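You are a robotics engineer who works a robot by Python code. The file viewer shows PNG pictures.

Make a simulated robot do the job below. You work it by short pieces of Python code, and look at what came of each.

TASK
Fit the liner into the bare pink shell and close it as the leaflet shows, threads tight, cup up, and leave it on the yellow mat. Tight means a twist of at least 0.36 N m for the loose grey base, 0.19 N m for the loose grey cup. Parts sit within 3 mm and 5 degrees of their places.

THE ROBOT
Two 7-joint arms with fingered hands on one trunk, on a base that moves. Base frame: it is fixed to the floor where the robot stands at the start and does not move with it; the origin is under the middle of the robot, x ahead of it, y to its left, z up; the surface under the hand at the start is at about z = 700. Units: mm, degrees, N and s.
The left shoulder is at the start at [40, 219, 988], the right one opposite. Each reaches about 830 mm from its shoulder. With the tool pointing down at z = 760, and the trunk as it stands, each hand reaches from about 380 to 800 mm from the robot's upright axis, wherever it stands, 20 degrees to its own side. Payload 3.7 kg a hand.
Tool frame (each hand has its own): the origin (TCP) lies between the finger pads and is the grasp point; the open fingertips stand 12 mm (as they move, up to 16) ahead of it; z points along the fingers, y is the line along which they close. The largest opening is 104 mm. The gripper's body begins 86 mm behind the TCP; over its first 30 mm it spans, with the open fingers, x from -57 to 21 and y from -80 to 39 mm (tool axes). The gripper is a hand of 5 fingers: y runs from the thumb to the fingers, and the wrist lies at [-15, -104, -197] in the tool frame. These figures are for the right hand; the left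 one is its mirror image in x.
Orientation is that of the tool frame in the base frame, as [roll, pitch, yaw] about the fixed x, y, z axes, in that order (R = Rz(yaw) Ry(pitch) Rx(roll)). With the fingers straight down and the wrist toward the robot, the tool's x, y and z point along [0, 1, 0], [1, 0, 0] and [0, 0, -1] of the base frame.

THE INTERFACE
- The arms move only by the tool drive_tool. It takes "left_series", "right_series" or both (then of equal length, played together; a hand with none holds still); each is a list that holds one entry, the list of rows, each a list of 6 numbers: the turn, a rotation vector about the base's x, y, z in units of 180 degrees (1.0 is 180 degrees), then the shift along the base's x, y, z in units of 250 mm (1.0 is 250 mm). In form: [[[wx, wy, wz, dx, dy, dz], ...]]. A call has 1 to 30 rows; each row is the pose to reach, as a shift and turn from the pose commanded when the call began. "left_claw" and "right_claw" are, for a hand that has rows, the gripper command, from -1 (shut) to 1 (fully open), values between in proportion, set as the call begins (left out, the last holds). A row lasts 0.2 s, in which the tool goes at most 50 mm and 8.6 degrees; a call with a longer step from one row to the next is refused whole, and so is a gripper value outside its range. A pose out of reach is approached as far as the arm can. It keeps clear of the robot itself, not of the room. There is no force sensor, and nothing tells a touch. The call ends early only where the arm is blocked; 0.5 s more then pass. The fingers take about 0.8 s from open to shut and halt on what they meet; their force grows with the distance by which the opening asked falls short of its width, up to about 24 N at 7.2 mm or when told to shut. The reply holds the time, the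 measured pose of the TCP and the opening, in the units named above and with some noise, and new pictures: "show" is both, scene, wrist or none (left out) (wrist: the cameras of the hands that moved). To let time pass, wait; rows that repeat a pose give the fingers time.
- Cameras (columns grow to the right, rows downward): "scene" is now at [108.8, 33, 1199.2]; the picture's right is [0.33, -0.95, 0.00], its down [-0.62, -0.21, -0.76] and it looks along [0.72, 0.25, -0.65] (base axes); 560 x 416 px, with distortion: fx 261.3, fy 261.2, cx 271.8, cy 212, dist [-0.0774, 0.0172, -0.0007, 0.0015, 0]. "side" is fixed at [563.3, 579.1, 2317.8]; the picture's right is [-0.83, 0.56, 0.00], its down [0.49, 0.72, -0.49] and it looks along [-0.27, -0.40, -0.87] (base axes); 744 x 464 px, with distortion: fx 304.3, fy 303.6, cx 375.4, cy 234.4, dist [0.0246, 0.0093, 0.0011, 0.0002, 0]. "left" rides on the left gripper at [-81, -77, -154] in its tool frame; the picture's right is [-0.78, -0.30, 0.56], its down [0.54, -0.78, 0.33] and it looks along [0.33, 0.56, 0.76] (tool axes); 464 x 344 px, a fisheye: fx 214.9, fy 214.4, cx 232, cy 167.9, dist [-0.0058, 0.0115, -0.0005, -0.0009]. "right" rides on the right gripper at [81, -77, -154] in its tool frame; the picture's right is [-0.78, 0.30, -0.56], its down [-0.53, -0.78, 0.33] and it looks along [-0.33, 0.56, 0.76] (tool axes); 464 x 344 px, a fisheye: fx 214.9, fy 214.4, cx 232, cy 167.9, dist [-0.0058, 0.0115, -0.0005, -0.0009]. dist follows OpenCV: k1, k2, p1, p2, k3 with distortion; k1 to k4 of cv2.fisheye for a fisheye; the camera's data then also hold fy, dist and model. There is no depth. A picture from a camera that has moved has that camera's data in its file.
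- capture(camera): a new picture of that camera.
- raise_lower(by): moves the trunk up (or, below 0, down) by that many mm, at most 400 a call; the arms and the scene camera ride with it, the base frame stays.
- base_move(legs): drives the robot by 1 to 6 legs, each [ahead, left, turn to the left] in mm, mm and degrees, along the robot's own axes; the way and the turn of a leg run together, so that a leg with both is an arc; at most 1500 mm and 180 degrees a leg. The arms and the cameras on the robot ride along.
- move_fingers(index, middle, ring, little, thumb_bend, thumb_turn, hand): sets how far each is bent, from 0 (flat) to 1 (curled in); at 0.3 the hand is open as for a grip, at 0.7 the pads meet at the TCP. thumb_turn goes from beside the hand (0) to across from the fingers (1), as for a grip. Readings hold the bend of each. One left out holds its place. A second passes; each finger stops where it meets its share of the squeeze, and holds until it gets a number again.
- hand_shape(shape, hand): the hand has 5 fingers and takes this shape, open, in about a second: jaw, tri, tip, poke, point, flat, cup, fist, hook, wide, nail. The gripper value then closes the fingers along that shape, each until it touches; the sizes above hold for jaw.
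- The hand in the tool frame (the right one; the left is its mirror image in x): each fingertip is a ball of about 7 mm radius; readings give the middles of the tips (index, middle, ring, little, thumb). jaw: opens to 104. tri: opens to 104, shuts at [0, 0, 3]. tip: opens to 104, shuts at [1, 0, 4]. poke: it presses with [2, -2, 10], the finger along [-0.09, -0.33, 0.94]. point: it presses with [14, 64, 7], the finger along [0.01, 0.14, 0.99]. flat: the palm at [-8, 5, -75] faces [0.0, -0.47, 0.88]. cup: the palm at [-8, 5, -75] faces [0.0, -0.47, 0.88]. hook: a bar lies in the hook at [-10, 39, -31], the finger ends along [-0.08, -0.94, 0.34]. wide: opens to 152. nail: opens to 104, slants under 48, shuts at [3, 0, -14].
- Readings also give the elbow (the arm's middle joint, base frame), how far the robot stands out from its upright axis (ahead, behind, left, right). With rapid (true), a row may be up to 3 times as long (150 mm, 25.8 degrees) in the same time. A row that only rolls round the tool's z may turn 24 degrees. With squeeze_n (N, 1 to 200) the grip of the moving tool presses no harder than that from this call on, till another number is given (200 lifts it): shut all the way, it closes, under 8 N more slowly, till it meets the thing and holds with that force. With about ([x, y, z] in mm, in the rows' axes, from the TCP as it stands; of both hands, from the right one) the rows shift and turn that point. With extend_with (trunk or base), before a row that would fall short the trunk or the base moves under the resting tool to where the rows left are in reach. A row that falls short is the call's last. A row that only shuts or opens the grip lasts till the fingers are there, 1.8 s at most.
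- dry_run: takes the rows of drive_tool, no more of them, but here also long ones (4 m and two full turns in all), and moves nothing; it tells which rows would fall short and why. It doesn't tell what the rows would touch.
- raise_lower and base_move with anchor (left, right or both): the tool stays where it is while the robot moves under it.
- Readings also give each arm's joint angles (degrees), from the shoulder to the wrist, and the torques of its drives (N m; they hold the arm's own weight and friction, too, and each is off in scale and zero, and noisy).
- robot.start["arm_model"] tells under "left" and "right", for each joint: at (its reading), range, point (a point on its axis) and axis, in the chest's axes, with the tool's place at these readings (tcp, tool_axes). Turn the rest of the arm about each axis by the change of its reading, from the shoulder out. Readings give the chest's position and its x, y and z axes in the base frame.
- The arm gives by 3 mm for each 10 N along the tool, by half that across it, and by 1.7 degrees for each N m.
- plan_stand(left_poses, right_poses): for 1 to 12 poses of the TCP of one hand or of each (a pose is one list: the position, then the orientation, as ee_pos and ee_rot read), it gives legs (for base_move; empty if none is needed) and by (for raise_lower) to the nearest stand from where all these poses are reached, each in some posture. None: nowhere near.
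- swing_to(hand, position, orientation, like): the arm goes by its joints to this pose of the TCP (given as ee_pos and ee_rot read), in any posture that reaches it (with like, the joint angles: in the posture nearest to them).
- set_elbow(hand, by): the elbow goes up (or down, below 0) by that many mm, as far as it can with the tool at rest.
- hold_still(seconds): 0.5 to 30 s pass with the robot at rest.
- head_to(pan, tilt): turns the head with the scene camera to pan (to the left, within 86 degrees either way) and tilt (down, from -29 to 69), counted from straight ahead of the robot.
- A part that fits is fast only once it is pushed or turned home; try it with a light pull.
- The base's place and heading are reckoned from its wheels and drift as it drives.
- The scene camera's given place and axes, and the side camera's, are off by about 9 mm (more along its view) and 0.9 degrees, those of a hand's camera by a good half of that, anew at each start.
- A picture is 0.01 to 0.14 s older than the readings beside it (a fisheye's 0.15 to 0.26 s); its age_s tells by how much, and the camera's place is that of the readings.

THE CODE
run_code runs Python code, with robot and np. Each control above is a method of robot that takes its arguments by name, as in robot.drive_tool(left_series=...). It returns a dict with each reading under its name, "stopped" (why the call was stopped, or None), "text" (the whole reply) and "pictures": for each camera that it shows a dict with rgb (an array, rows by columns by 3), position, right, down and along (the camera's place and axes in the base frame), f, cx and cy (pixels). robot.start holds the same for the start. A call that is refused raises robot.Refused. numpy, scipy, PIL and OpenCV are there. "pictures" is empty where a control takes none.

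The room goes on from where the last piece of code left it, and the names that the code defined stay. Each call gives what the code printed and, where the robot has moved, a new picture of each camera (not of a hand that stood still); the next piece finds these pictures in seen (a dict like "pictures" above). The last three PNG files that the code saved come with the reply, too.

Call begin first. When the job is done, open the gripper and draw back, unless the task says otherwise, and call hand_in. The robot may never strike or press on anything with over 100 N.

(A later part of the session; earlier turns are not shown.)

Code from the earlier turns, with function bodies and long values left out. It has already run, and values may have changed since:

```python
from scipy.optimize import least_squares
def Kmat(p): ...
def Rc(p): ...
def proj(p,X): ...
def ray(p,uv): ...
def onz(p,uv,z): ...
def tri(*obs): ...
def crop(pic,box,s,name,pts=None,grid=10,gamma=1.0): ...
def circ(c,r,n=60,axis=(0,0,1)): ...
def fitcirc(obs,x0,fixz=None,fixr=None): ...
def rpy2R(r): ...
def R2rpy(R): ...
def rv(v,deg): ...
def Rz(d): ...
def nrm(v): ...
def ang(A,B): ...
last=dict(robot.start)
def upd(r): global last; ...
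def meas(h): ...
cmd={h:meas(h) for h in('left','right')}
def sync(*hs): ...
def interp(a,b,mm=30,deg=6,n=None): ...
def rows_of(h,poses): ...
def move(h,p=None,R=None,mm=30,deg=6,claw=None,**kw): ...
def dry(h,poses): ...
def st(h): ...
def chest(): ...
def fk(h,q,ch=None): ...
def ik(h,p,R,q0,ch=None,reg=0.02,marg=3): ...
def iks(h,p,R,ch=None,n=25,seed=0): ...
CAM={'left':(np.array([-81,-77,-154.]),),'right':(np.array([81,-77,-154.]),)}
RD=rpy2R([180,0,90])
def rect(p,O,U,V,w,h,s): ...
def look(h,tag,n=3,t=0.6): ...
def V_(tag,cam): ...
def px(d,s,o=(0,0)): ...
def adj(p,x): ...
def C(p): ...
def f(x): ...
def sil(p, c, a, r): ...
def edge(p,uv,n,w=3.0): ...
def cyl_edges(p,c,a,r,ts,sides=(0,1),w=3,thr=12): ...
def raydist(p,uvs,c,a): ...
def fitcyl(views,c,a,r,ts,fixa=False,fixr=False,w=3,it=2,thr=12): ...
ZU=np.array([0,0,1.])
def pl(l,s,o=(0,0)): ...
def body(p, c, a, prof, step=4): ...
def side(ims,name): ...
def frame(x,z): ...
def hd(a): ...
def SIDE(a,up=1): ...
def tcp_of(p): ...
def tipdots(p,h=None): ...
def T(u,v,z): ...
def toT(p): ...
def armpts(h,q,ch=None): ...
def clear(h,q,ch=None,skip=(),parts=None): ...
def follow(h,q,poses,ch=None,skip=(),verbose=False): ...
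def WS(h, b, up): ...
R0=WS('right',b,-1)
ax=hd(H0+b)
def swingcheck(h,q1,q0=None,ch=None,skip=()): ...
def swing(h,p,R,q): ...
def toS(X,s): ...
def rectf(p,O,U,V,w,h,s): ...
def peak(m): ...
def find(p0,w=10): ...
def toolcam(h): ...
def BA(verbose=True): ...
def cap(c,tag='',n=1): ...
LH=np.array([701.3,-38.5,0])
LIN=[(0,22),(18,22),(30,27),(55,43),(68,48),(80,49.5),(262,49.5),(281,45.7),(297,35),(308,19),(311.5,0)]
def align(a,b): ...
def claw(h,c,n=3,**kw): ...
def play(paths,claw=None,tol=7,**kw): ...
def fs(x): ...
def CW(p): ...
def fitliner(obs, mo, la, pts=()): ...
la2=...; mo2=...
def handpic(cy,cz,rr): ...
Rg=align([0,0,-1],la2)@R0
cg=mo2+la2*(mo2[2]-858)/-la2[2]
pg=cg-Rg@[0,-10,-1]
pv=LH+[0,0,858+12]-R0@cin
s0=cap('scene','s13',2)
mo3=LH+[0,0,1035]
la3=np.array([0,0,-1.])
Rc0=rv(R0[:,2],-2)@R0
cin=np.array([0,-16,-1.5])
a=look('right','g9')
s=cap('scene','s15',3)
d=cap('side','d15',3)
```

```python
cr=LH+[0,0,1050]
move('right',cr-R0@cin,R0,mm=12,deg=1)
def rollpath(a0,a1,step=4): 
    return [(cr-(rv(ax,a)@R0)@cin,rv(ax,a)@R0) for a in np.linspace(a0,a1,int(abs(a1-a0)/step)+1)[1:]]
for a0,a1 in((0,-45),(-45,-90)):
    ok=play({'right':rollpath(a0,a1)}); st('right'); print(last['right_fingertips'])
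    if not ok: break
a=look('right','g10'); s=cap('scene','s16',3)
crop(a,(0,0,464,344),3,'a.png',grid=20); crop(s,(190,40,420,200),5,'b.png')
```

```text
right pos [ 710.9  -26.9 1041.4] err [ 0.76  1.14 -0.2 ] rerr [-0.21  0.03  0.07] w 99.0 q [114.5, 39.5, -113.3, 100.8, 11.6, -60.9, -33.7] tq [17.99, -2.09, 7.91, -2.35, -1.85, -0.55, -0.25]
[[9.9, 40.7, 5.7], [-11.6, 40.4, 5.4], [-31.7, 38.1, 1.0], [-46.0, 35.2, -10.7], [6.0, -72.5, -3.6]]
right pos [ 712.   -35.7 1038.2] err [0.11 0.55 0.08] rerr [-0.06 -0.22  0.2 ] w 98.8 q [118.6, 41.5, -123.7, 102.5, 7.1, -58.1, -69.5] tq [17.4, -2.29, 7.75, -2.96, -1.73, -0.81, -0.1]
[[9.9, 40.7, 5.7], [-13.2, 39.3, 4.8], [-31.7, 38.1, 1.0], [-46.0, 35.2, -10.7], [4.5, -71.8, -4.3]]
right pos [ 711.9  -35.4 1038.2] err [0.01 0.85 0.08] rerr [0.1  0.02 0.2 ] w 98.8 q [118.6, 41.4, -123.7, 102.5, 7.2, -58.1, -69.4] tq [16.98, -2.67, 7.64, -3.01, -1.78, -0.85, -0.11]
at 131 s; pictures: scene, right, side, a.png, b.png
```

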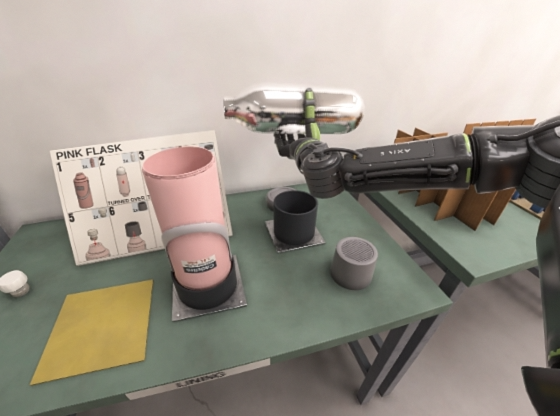

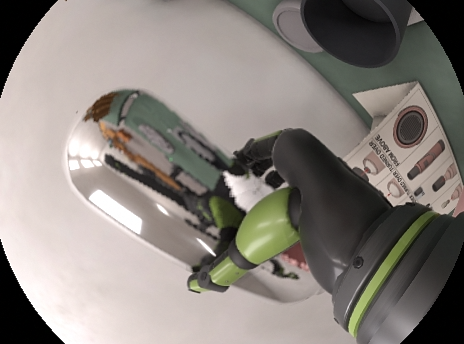

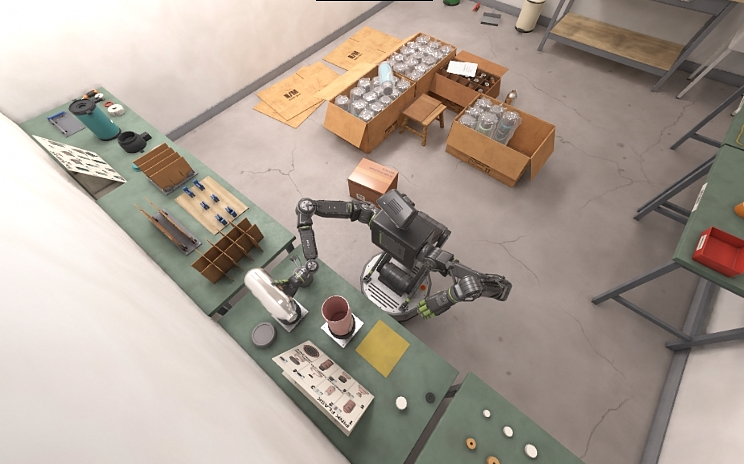

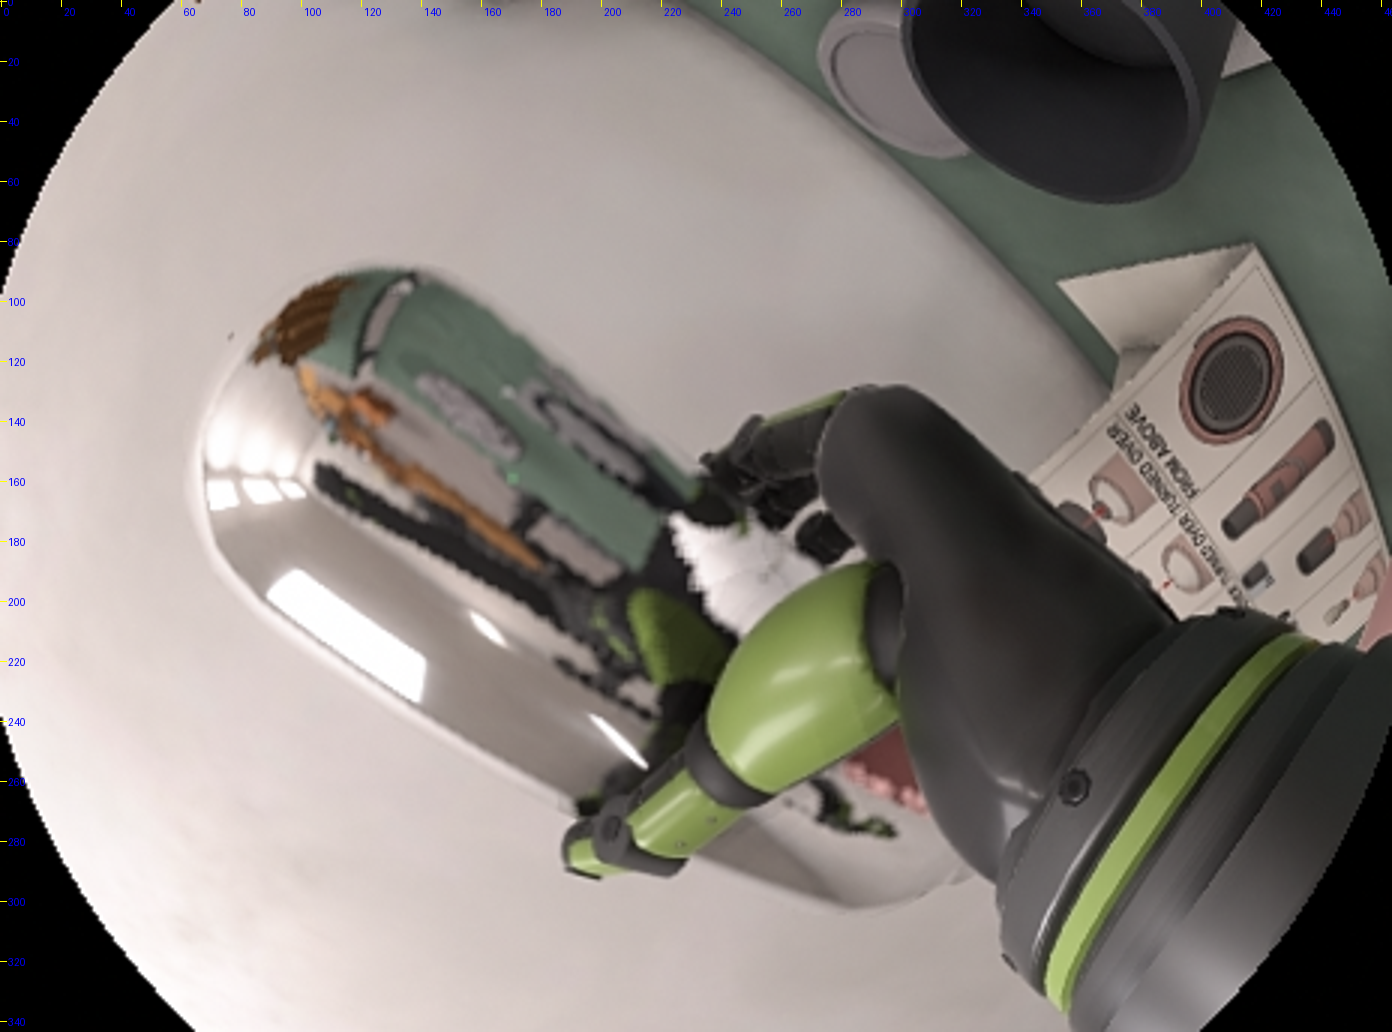

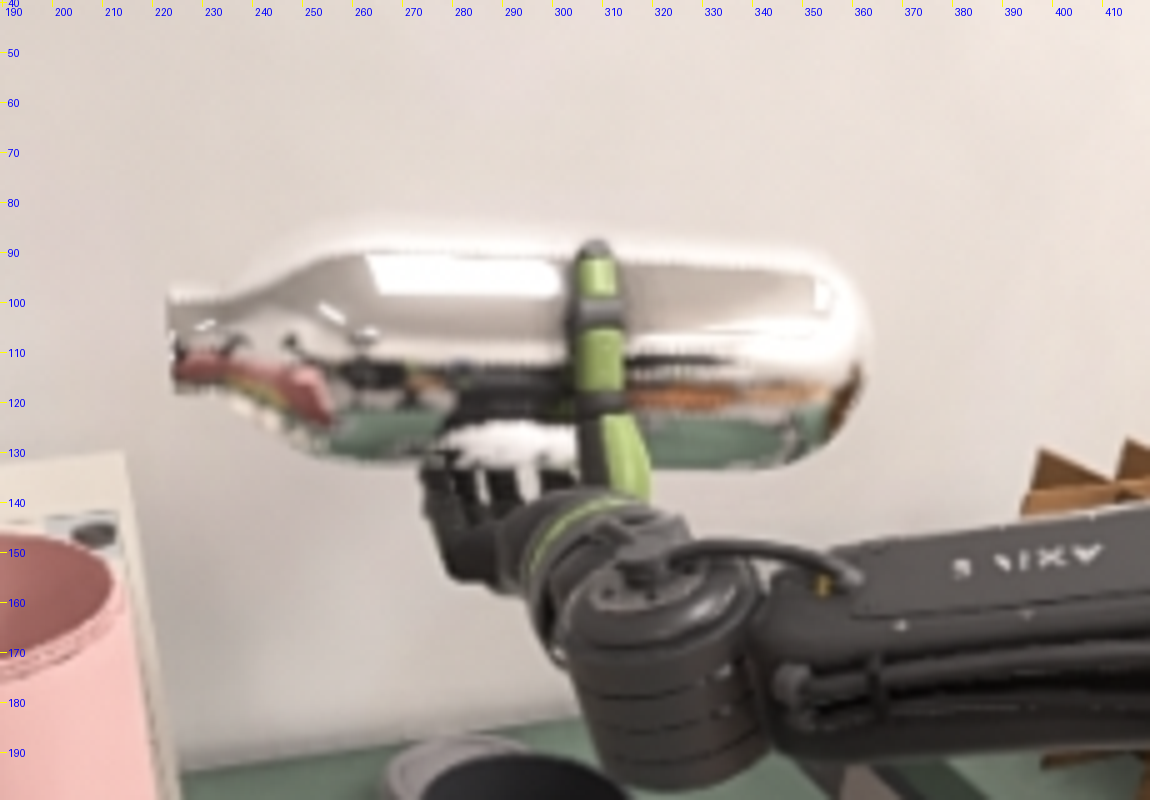

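```python
for a0,a1 in((-90,-135),(-135,-180)):
    ok=play({'right':rollpath(a0,a1)}); st('right'); print(last['right_fingertips'])
    if not ok: break
a=look('right','g11'); s=cap('scene','s17',3)
def inhand(p,m,ax_,h='right'):
    t,R=(tcp_of(p) if p['cam']==h else (np.array(p['state'][h+'_ee_pos']),rpy2R(p['state'][h+'_ee_rot']))); return t+R@m,R@ax_
mh=np.array([-166,-21,-1.]); ah=nrm([1,.03,0])
ims=[]
for p,box,sc in((V_('s16','scene'),(210,70,380,150),7),(V_('g10','right'),(50,70,330,310),4)):
    m,a_=inhand(p,mh,ah); ims.append(crop(CW(p),box,sc,None,pts=body(CW(p),m,a_,LIN)))
ims[0].save('a.png'); 
m,a_=inhand(a,mh,ah); crop(CW(a),(50,70,330,310),5,'b.png',pts=body(CW(a),m,a_,LIN))
m,a_=inhand(s,mh,ah); crop(CW(s),(250,30,350,250),5,'c.png',pts=body(CW(s),m,a_,LIN))
```

```text
right pos [ 714.4  -43.5 1041.6] err [ 0.76  0.96 -0.  ] rerr [ 0.1   0.02 -0.3 ] w 98.7 q [119.8, 46.8, -124.7, 103.0, 5.8, -54.1, -115.6] tq [17.22, -2.42, 7.79, -2.45, -1.64, -0.83, -0.07]
[[9.9, 40.7, 5.7], [-13.2, 39.3, 4.8], [-31.7, 38.1, 1.0], [-48.2, 35.8, -11.4], [3.9, -72.2, -3.9]]
right pos [ 713.5  -48.4 1050.7] err [-0.86 -0.54  0.7 ] rerr [-0.39 -0.08  0.1 ] w 98.6 q [129.7, 47.4, -133.3, 102.5, 8.6, -48.4, -158.6] tq [15.78, -4.63, 7.8, -3.64, -1.36, -0.94, 0.11]
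[[9.9, 40.7, 5.7], [-13.2, 39.3, 4.8], [-32.9, 38.4, 1.0], [-48.2, 35.8, -11.4], [3.3, -71.8, -5.2]]
right pos [ 713.6  -49.1 1049.8] err [-0.76 -1.24 -0.2 ] rerr [-0.1  -0.03 -0.  ] w 98.6 q [129.5, 47.4, -133.3, 102.4, 8.5, -48.3, -158.5] tq [15.82, -4.18, 7.87, -3.6, -1.42, -0.93, 0.09]
at 137 s; pictures: scene, right, side, a.png, b.png, c.png
```

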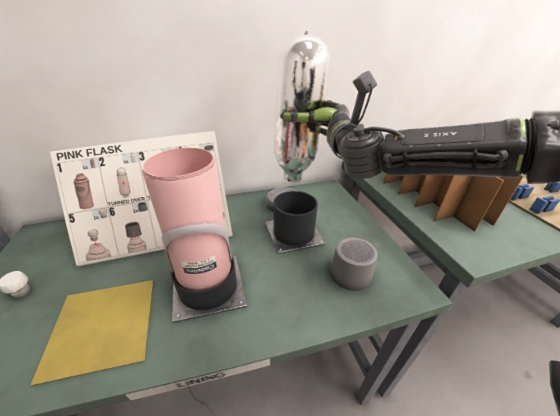

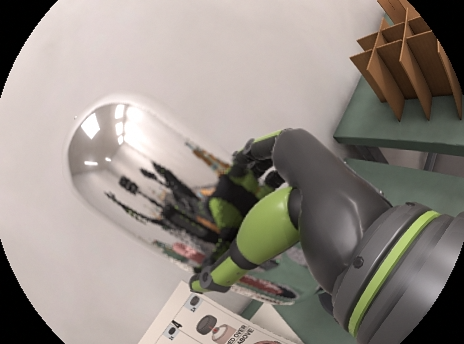

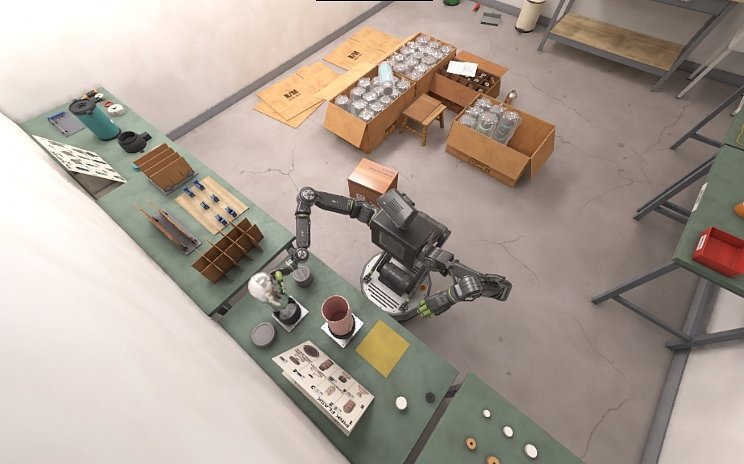

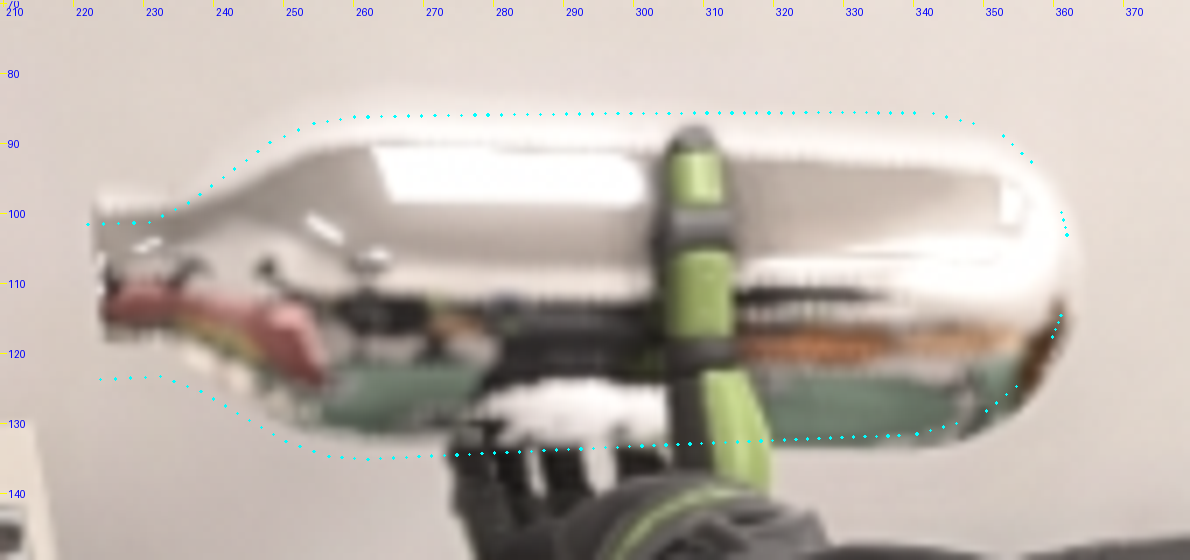

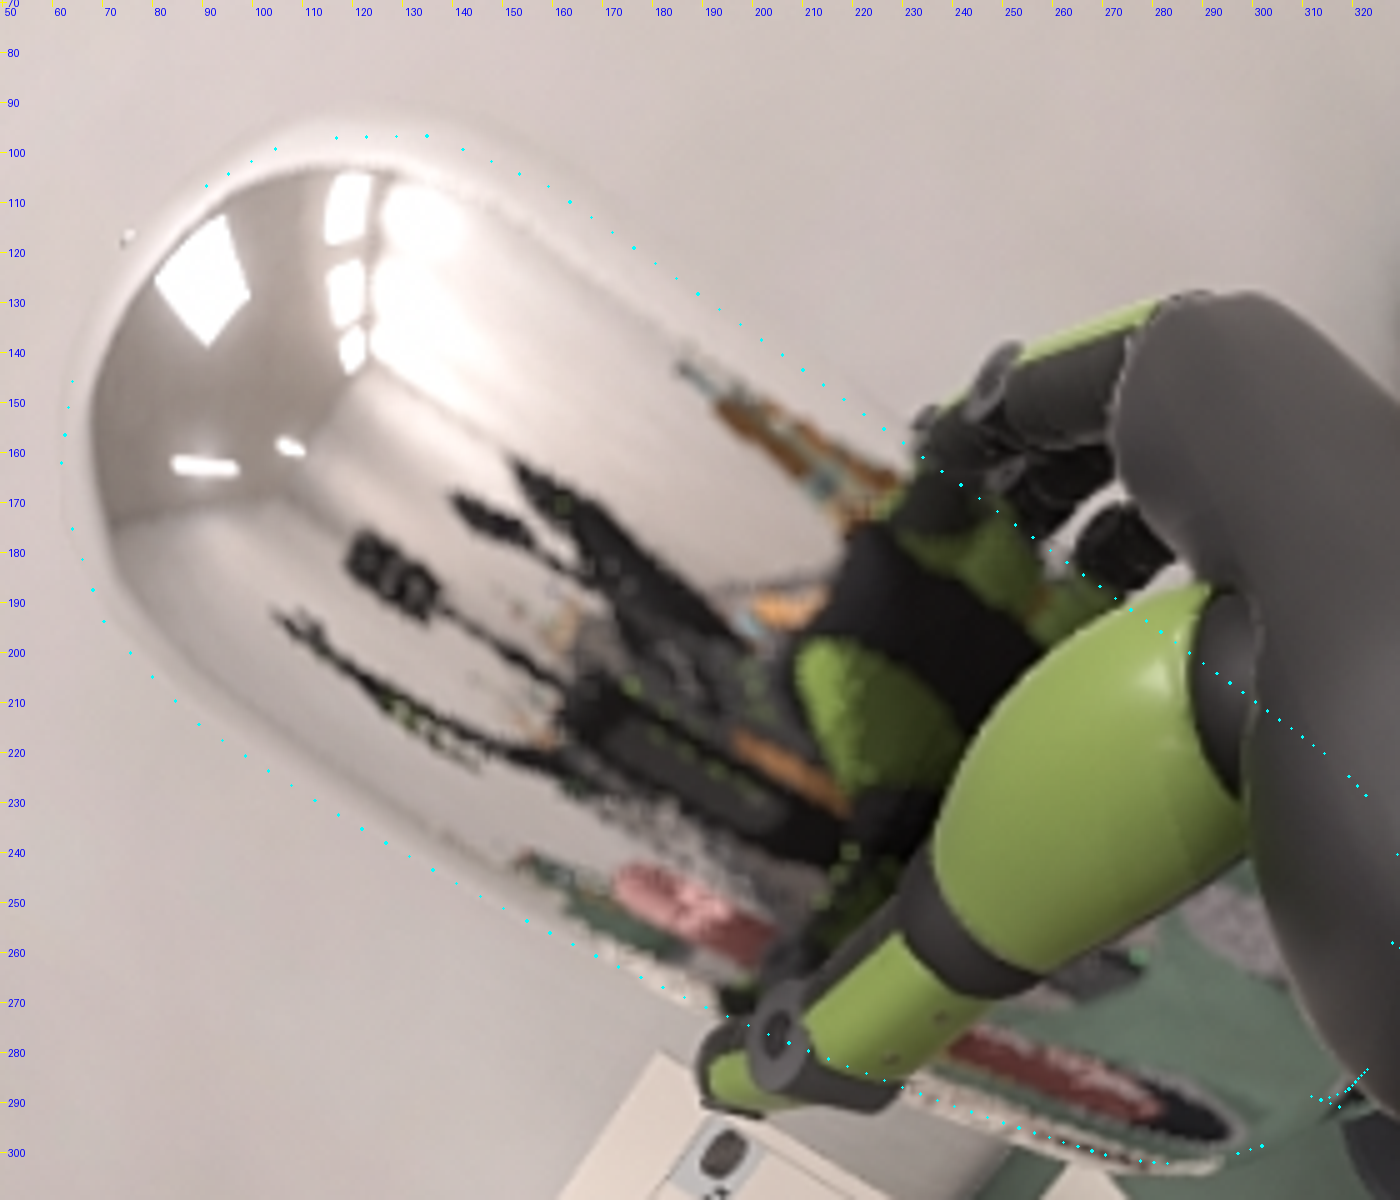

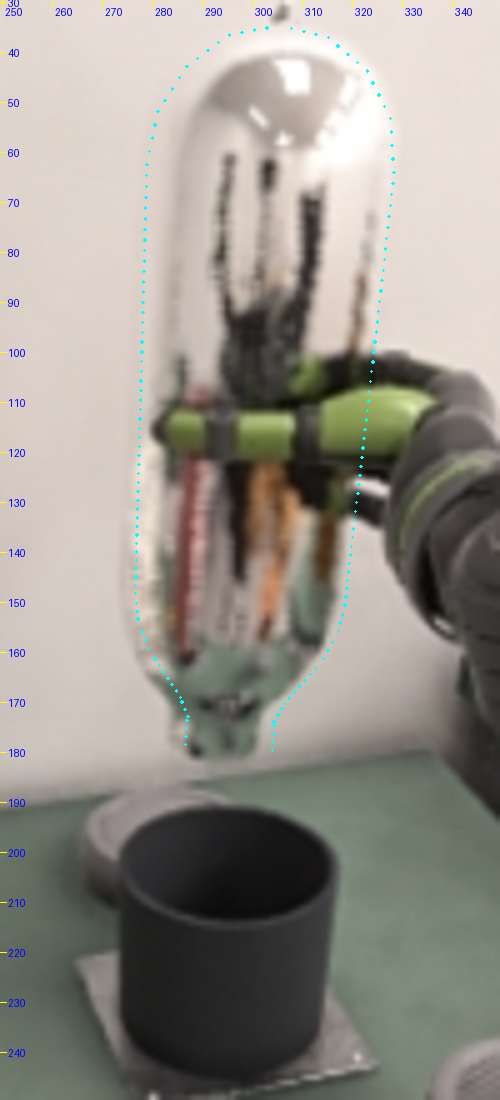

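```python
claw('left',-0.8,n=4)
RLv=Rz(-45)@rv([0,1,0],-30)@RD; pLv=T(520,190,1140)
path=interp(cmd['left'],(pLv,RLv),25,5)
q1,mm,cl,Q=follow('left',last['left_joint angles'],path); print(q1,mm,cl); print(dry('left',path[2::3]+path[-1:]))
if cl[0]>25:
    play({'left':path}); l=look('left','l6',4); crop(l,(0,0,464,344),3,'a.png',grid=20)
```

```text
left w 15.2 tips [[-5.6, 14.1, 3.3], [11.1, 15.5, 4.0], [27.1, 14.9, 0.7], [43.4, 17.4, -12.6], [0.2, -16.1, 2.4]] bend [0.64, 0.64, 0.64, 0.64, 0.64, 1.0]
[-38.5  130.54  62.02  73.56 160.99 -59.41 -44.54] 3.0086547601625 (158, 'fing', 'shell')
every row is in reach
left fingertips at the last pose, as now bent (base frame): [[447.0, 321.0, 1143.0], [460.0, 332.0, 1144.0], [470.0, 345.0, 1146.0], [478.0, 359.0, 1158.0], [433.0, 344.0, 1129.0]]
left pos [ 440.6  333.6 1137.9] err [-1.13 -0.13 -2.1 ] rerr [ 0.   -0.14  0.2 ] w 15.3 q [-44.2, 128.5, 72.7, 74.5, 152.3, -60.7, -39.1] tq [11.63, 5.26, 6.15, -2.4, 0.65, 0.9, 0.04]
at 143 s; pictures: scene, left, side, a.png
```

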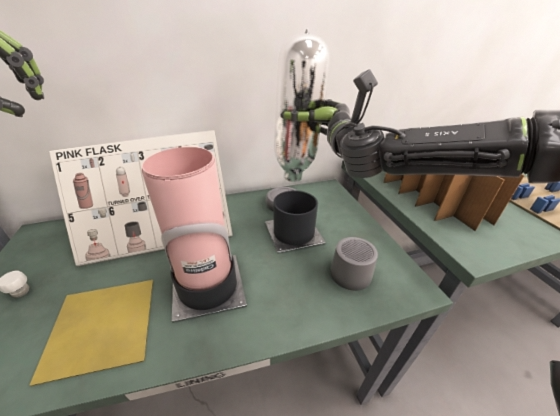

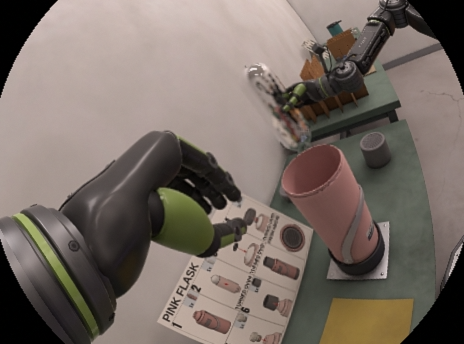

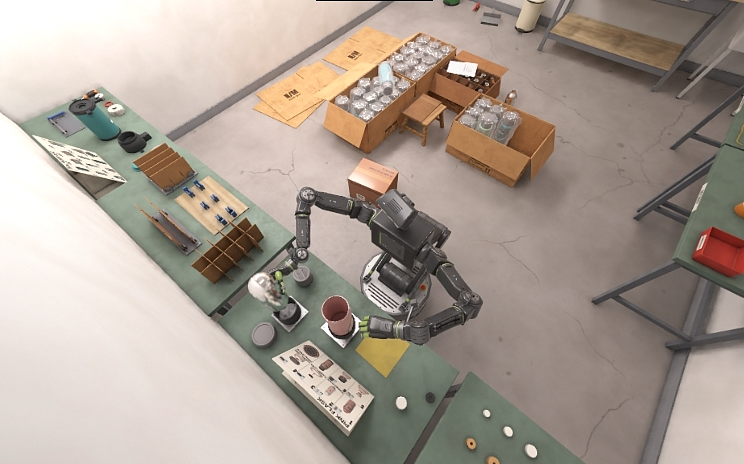

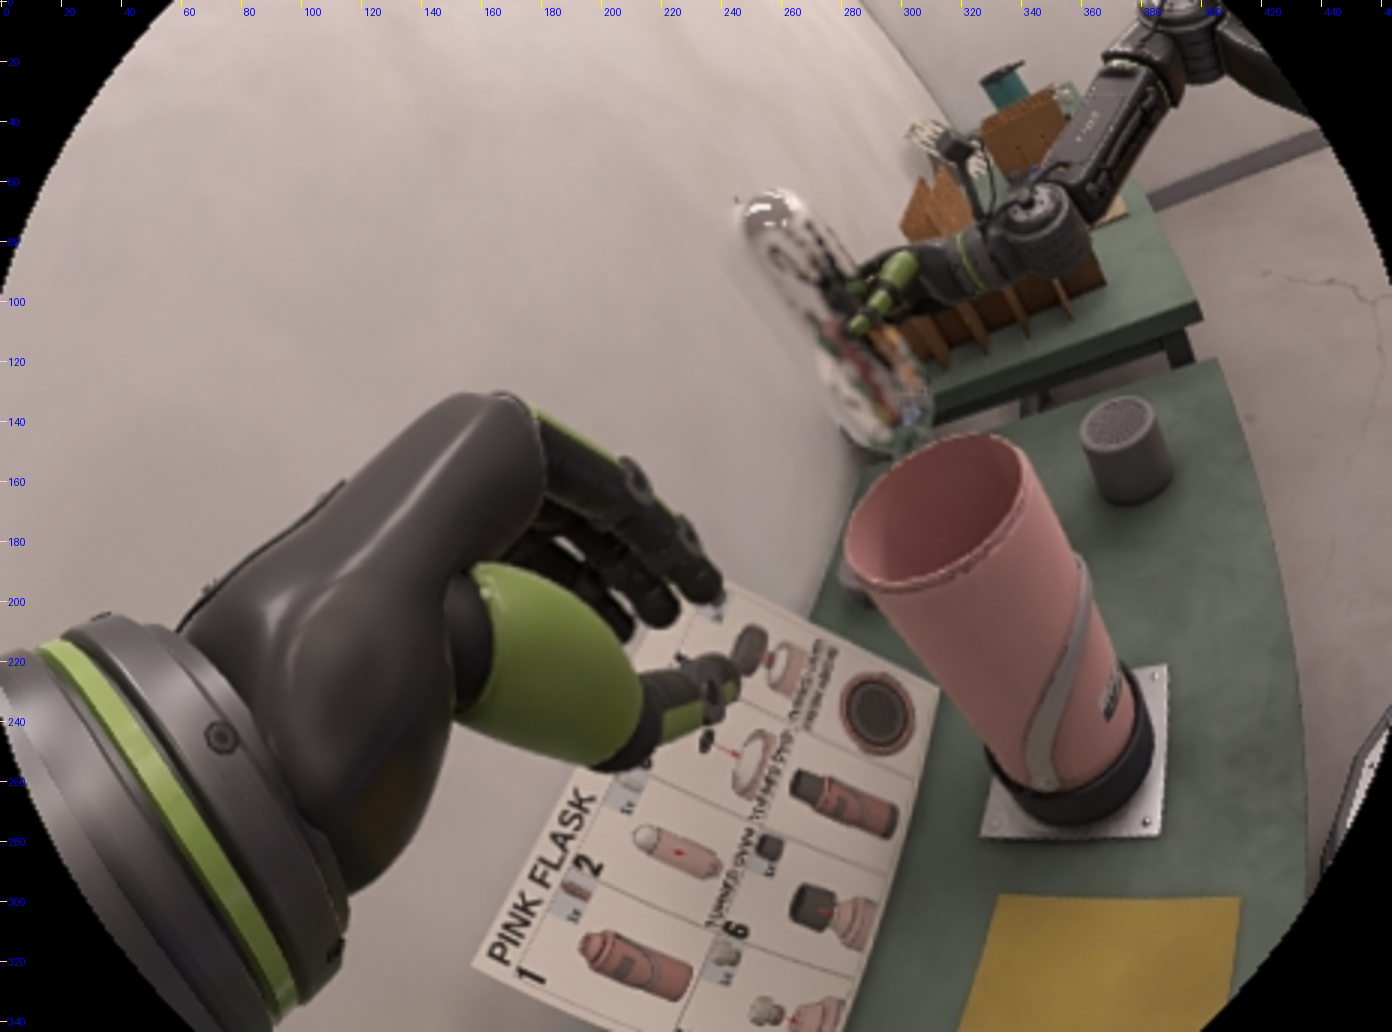

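```python
RLv=Rz(-30)@rv([0,1,0],-35)@RD; pLv=T(520,-10,1120)
path=interp(cmd['left'],(pLv,RLv),25,5)
q1,mm,cl,Q=follow('left',last['left_joint angles'],path); print(q1,mm,cl,toT(pLv+RLv@CAM['left'][0])); print(dry('left',path[2::3]+path[-1:]))
if cl[0]>25:
    play({'left':path}); l=look('left','l7',4); crop(l,(180,0,400,260),5,'a.png',grid=10)
s=cap('scene','s18',4); a=cap('right','g12',4)
crop(s,(265,20,340,195),7,'b.png')
```

```text
[-37.81 146.    65.99  96.77 111.67 -23.66  21.46] 1.0 (46, 'fing', 'shell') [ 357.5    45.49 1201.98]
every row is in reach
left fingertips at the last pose, as now bent (base frame): [[509.0, 132.0, 1124.0], [518.0, 146.0, 1125.0], [524.0, 161.0, 1127.0], [527.0, 177.0, 1139.0], [490.0, 149.0, 1108.0]]
left pos [ 500.3  144.3 1121.4] err [0.1  1.83 1.4 ] rerr [0.19 0.12 0.4 ] w 15.3 q [-37.1, 146.4, 65.4, 96.2, 113.0, -24.0, 20.7] tq [11.37, 1.49, 5.79, -4.8, -0.15, 1.09, 0.04]
at 147 s; pictures: scene, left, side, a.png, b.png
```

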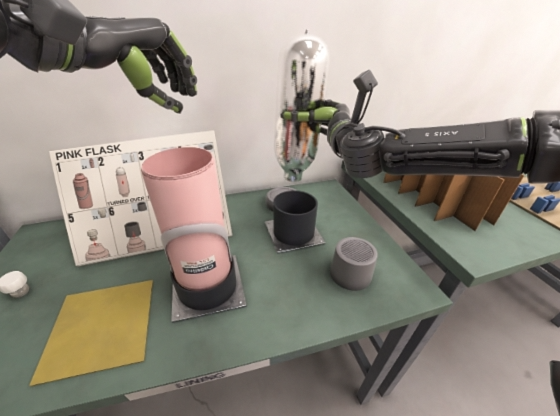

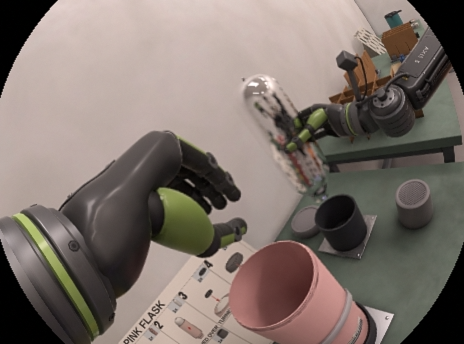

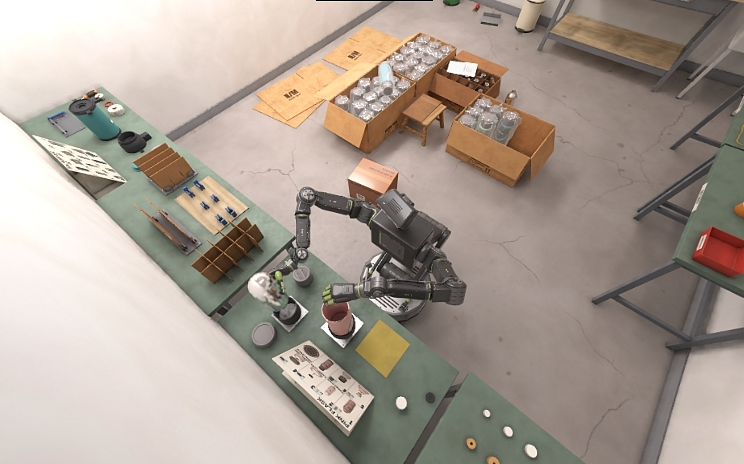

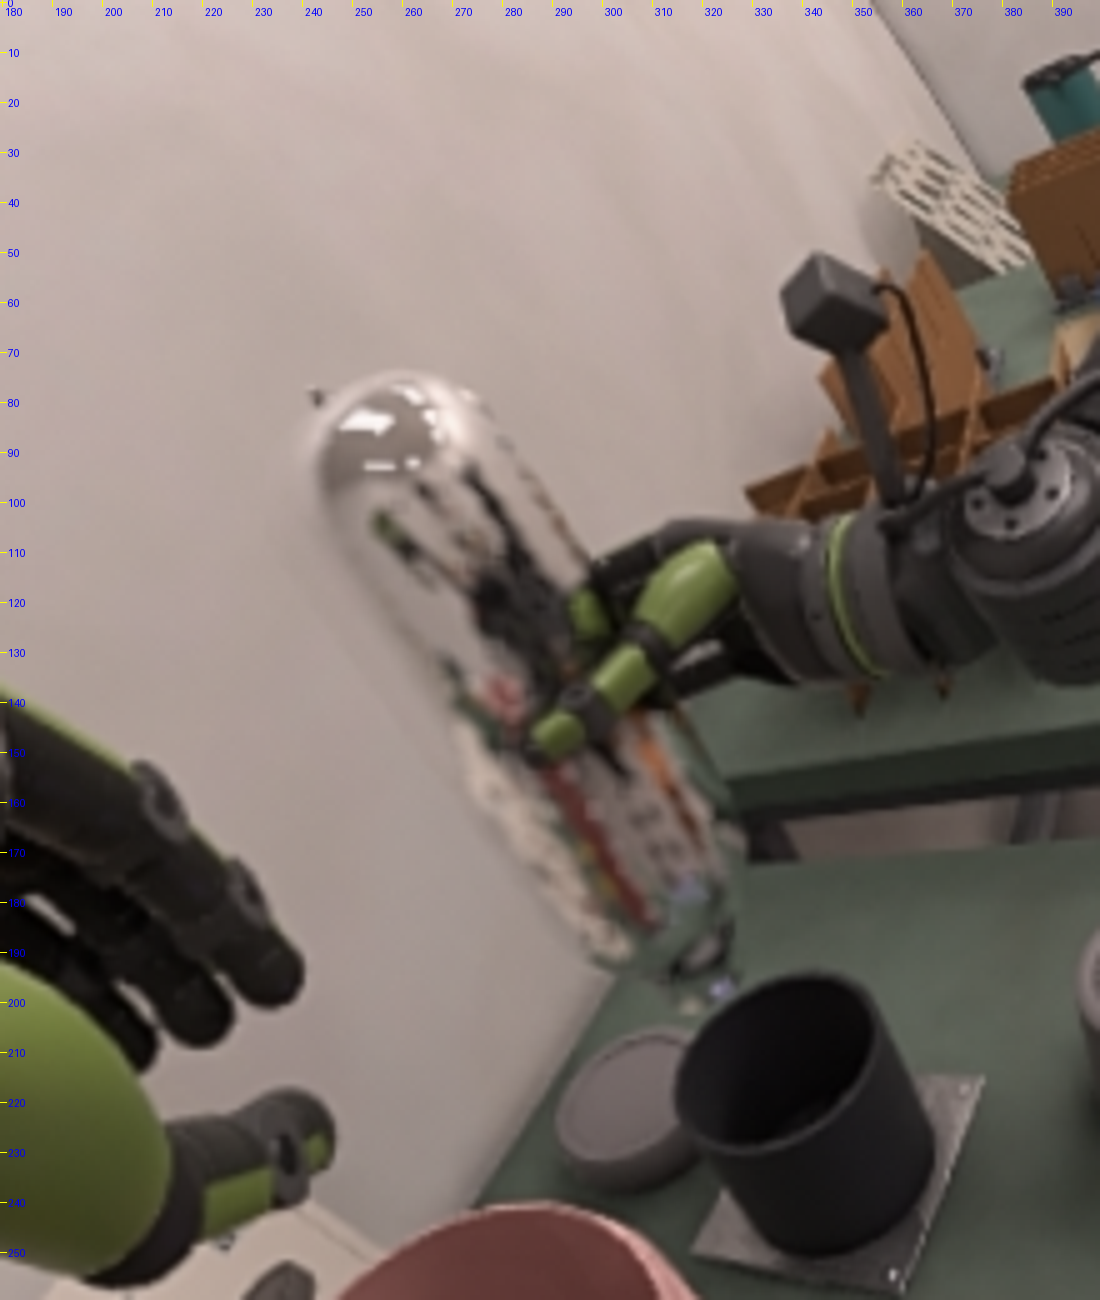

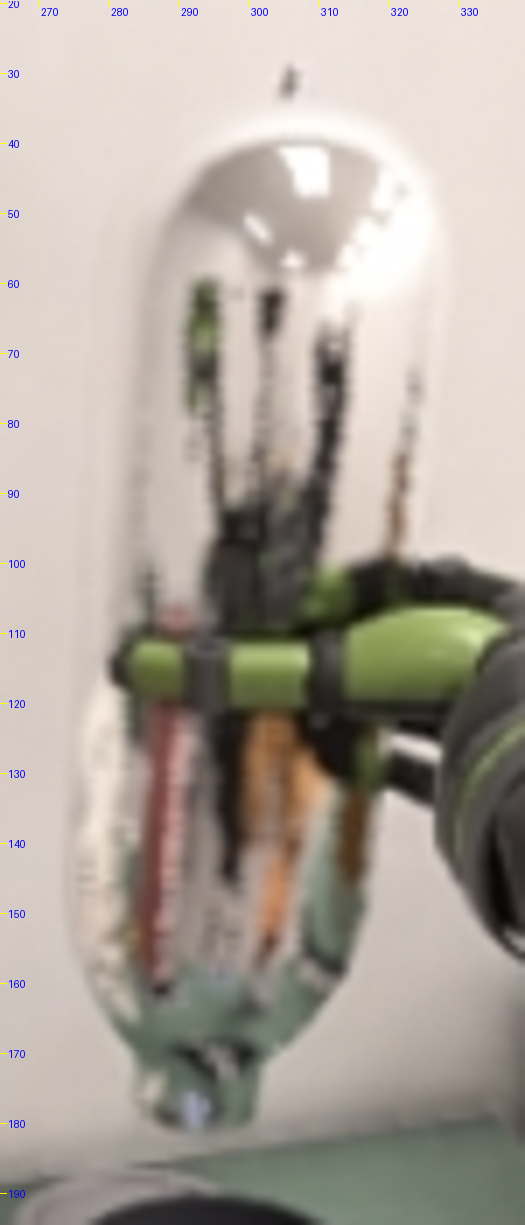

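```python
def linprof(L=311,hd_=42,r=49.3,rn=20.5,t1=20,t2=80):
    pr=[(0,rn),(t1,rn)]+[(t1+(t2-t1)*u,rn+(r-rn)*(1-np.cos(np.pi*u))/2) for u in np.linspace(0,1,11)[1:]]
    return pr+[(L-hd_+hd_*np.sin(x),r*np.cos(x)) for x in np.radians(np.linspace(0,90,19))]
def dense(pr,step=.7):
    pr=np.array(pr,float); d=np.r_[0,np.cumsum(np.linalg.norm(np.diff(pr,axis=0),axis=1))]; u=np.arange(0,d[-1],step); return np.stack([np.interp(u,d,pr[:,0]),np.interp(u,d,pr[:,1])],1)
def bodydist(p,uvs,m,a,pr):
    # signed pixel distance from picture points to the outline of a body of revolution (outside positive)
    D=dense(pr,2); th=np.linspace(0,2*np.pi,90,endpoint=False); u=nrm(np.cross(a,[1,.1,0])); v=np.cross(a,u)
    X=m+D[:,0,None,None]*a+D[:,1,None,None]*(np.cos(th)[None,:,None]*u+np.sin(th)[None,:,None]*v)
    out=[]; al=np.linspace(0,1,1)
    for uv in uvs:
        d=ray(p,uv); s0=(m+a*D[:,0].mean()-p['position'])@d; P_=p['position']+np.arange(s0-260,s0+260,.5)[:,None]*d-m
        t=P_@a; rr=np.linalg.norm(P_-t[:,None]*a,axis=1); k=(rr<D[:,1].max()+25)&(t>D[0,0]-25)&(t<D[-1,0]+25)
        if not k.any(): out.append(25.); continue
        Q=np.stack([t[k],rr[k]],1); F=dense([(pr[0][0],0)]+list(pr)+[(pr[-1][0],0)],.4); from scipy.spatial import cKDTree
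        dist,i=cKDTree(F).query(Q); ins=(Q[:,0]>D[0,0])&(Q[:,0]<pr[-1][0])&(Q[:,1]<np.interp(Q[:,0],[x[0] for x in pr],[x[1] for x in pr]))
        out.append(np.where(ins,-dist,dist).min())
    return np.array(out)
obs=[(CW(s),pl([(65,900),(452,250),(385,810),(368,920),(345,985),(262,1085),(257,1120),(135,1080),(137,1115),(200,1132),(300,105),(105,1010),(400,150)],7,(265,20))),
(CW(l),pl([(400,370),(300,450),(470,390),(590,565),(730,800),(742,900),(455,770),(580,955),(335,570)],5,(180,0))),
(CW(a),pl([(360,112),(600,200),(890,420),(55,440),(100,620),(300,800),(700,1015),(1000,1145),(1180,1175),(200,175),(450,122),(85,320)],5,(50,70)))]
pips=[(CW(s),(305.8,31)),(CW(l),(243,78.7)),(CW(a),(75,117))]
print(tri(*pips))
m0,a0=inhand(a,mh,ah)
def un(x): return m0+x[:3],nrm(a0+np.array([x[3],x[4],0])/100),linprof(311+x[5],42+x[6],49.3+x[7],20.5+x[8],20+x[9],80+x[10]),311+x[5]+6+x[11]
def f(x):
    m,a_,pr,tp=un(x); return np.r_[np.concatenate([bodydist(p,uv,m,a_,pr) for p,uv in obs]),np.concatenate([(proj(p,m+a_*tp)[0]-uv)*1.5 for p,uv in pips]),x*.03]
r=least_squares(f,np.zeros(12),diff_step=None,x_scale=1,jac=lambda x:np.array([(f(x+e)-f(x-e))/.6 for e in np.eye(12)*.3]).T,max_nfev=8,loss='soft_l1')
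m,a_,LIN,tp=un(r.x); print(r.x,m,a_,tp,r.fun[:-12])
t,R=tcp_of(a); mh=R.T@(m-t); ah=R.T@a_; print(mh,ah)
side([crop(CW(s),(265,20,340,195),5,None,pts=body(CW(s),m,a_,LIN)),crop(CW(l),(225,60,345,215),5,None,pts=body(CW(l),m,a_,LIN)),crop(CW(a),(50,80,250,300),4,None,pts=body(CW(a),m,a_,LIN))],'a.png')
```

```text
(array([ 708.05,  -45.01, 1199.35]), [array([ 0.8, -0.1]), array([-0.5, -0.4]), array([0.7, 2.3])])
[  0.11   7.1    2.88  -0.64  -3.87  -2.98   5.5    0.68   1.68 -15.59  -6.71  -0.68] [697.75 -29.67 885.95] [ 0.02 -0.06  1.  ] 313.3361525554246 [  1.56  -1.73   0.59   0.64   0.79  -0.44   0.95   0.03   1.12  -0.76  -0.2    0.24  -0.98   2.27  -3.33   0.27  -3.41  -1.68  -0.81  -4.34  -0.24 -10.94
   0.29   0.1    0.99   0.81   0.5    1.18  -0.19   1.19  -1.19   0.11  -0.41   0.37   3.62   0.38   2.58  -2.49  -1.25   1.53]
[-163.11  -25.57    4.43] [ 1.    0.05 -0.03]
at 147 s; pictures: a.png
```

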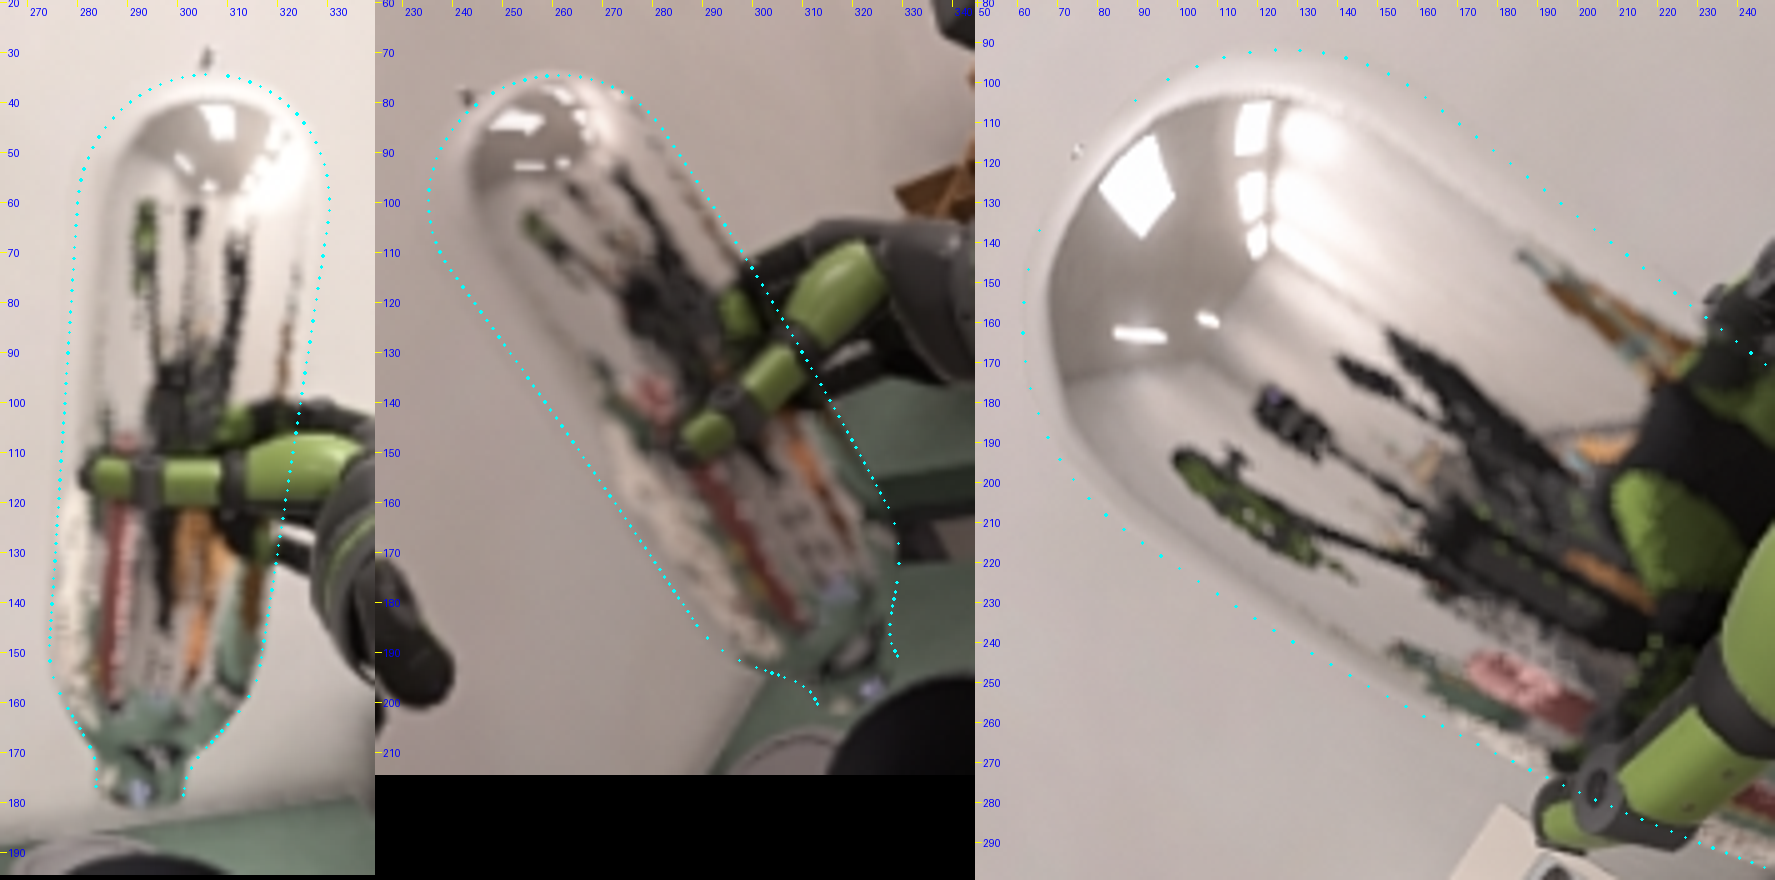

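```python
R1=align(cmd['right'][1]@ah,ZU)@cmd['right'][1]
def lpose(z,dxy=(0,0)): return LH+[dxy[0],dxy[1],z]-R1@mh
move('right',lpose(860),R1,mm=8,deg=1); move('right',lpose(765),R1,mm=8); st('right'); print(last['right_fingertips'],clear('right',last['right_joint angles'],skip=('liner','lholder')))
a=look('right','g13'); s=cap('scene','s19',3); l=cap('left','l8',3); m,a_=inhand(a,mh,ah); print(m,a_)
pts=lambda p: np.r_[body(p,m,a_,LIN),circ(LH+[0,0,814],59.4,40),[m+a_*313]]
side([crop(CW(s),(255,70,345,260),5,None,pts=pts(CW(s))),crop(CW(l),(245,100,385,265),5.5,None,pts=pts(CW(l)))],'a.png')
```

```text
right pos [714.6 -49.9 931.3] err [-0.43 -0.84  2.05] rerr [ 0.06  0.03 -0.  ] w 98.5 q [112.5, 48.3, -131.9, 102.7, -9.9, -56.1, -150.4] tq [16.34, -2.94, 7.72, -2.08, -1.48, -1.29, 0.11]
[[9.9, 40.7, 5.7], [-13.2, 39.3, 4.8], [-32.9, 38.4, 1.0], [-48.2, 35.8, -11.4], [3.3, -71.8, -5.2]] (77, 'fore', 'cup')
right pos [714.7 -49.8 931.1] err [-0.33 -0.74  1.85] rerr [ 0.06  0.03 -0.  ] w 98.5 q [112.6, 48.2, -131.9, 102.7, -9.9, -56.1, -150.4] tq [16.95, -2.88, 7.82, -2.24, -1.43, -1.24, 0.08]
[698.89 -37.27 765.3 ] [-0.  0.  1.]
at 152 s; pictures: scene, right, side, a.png
```

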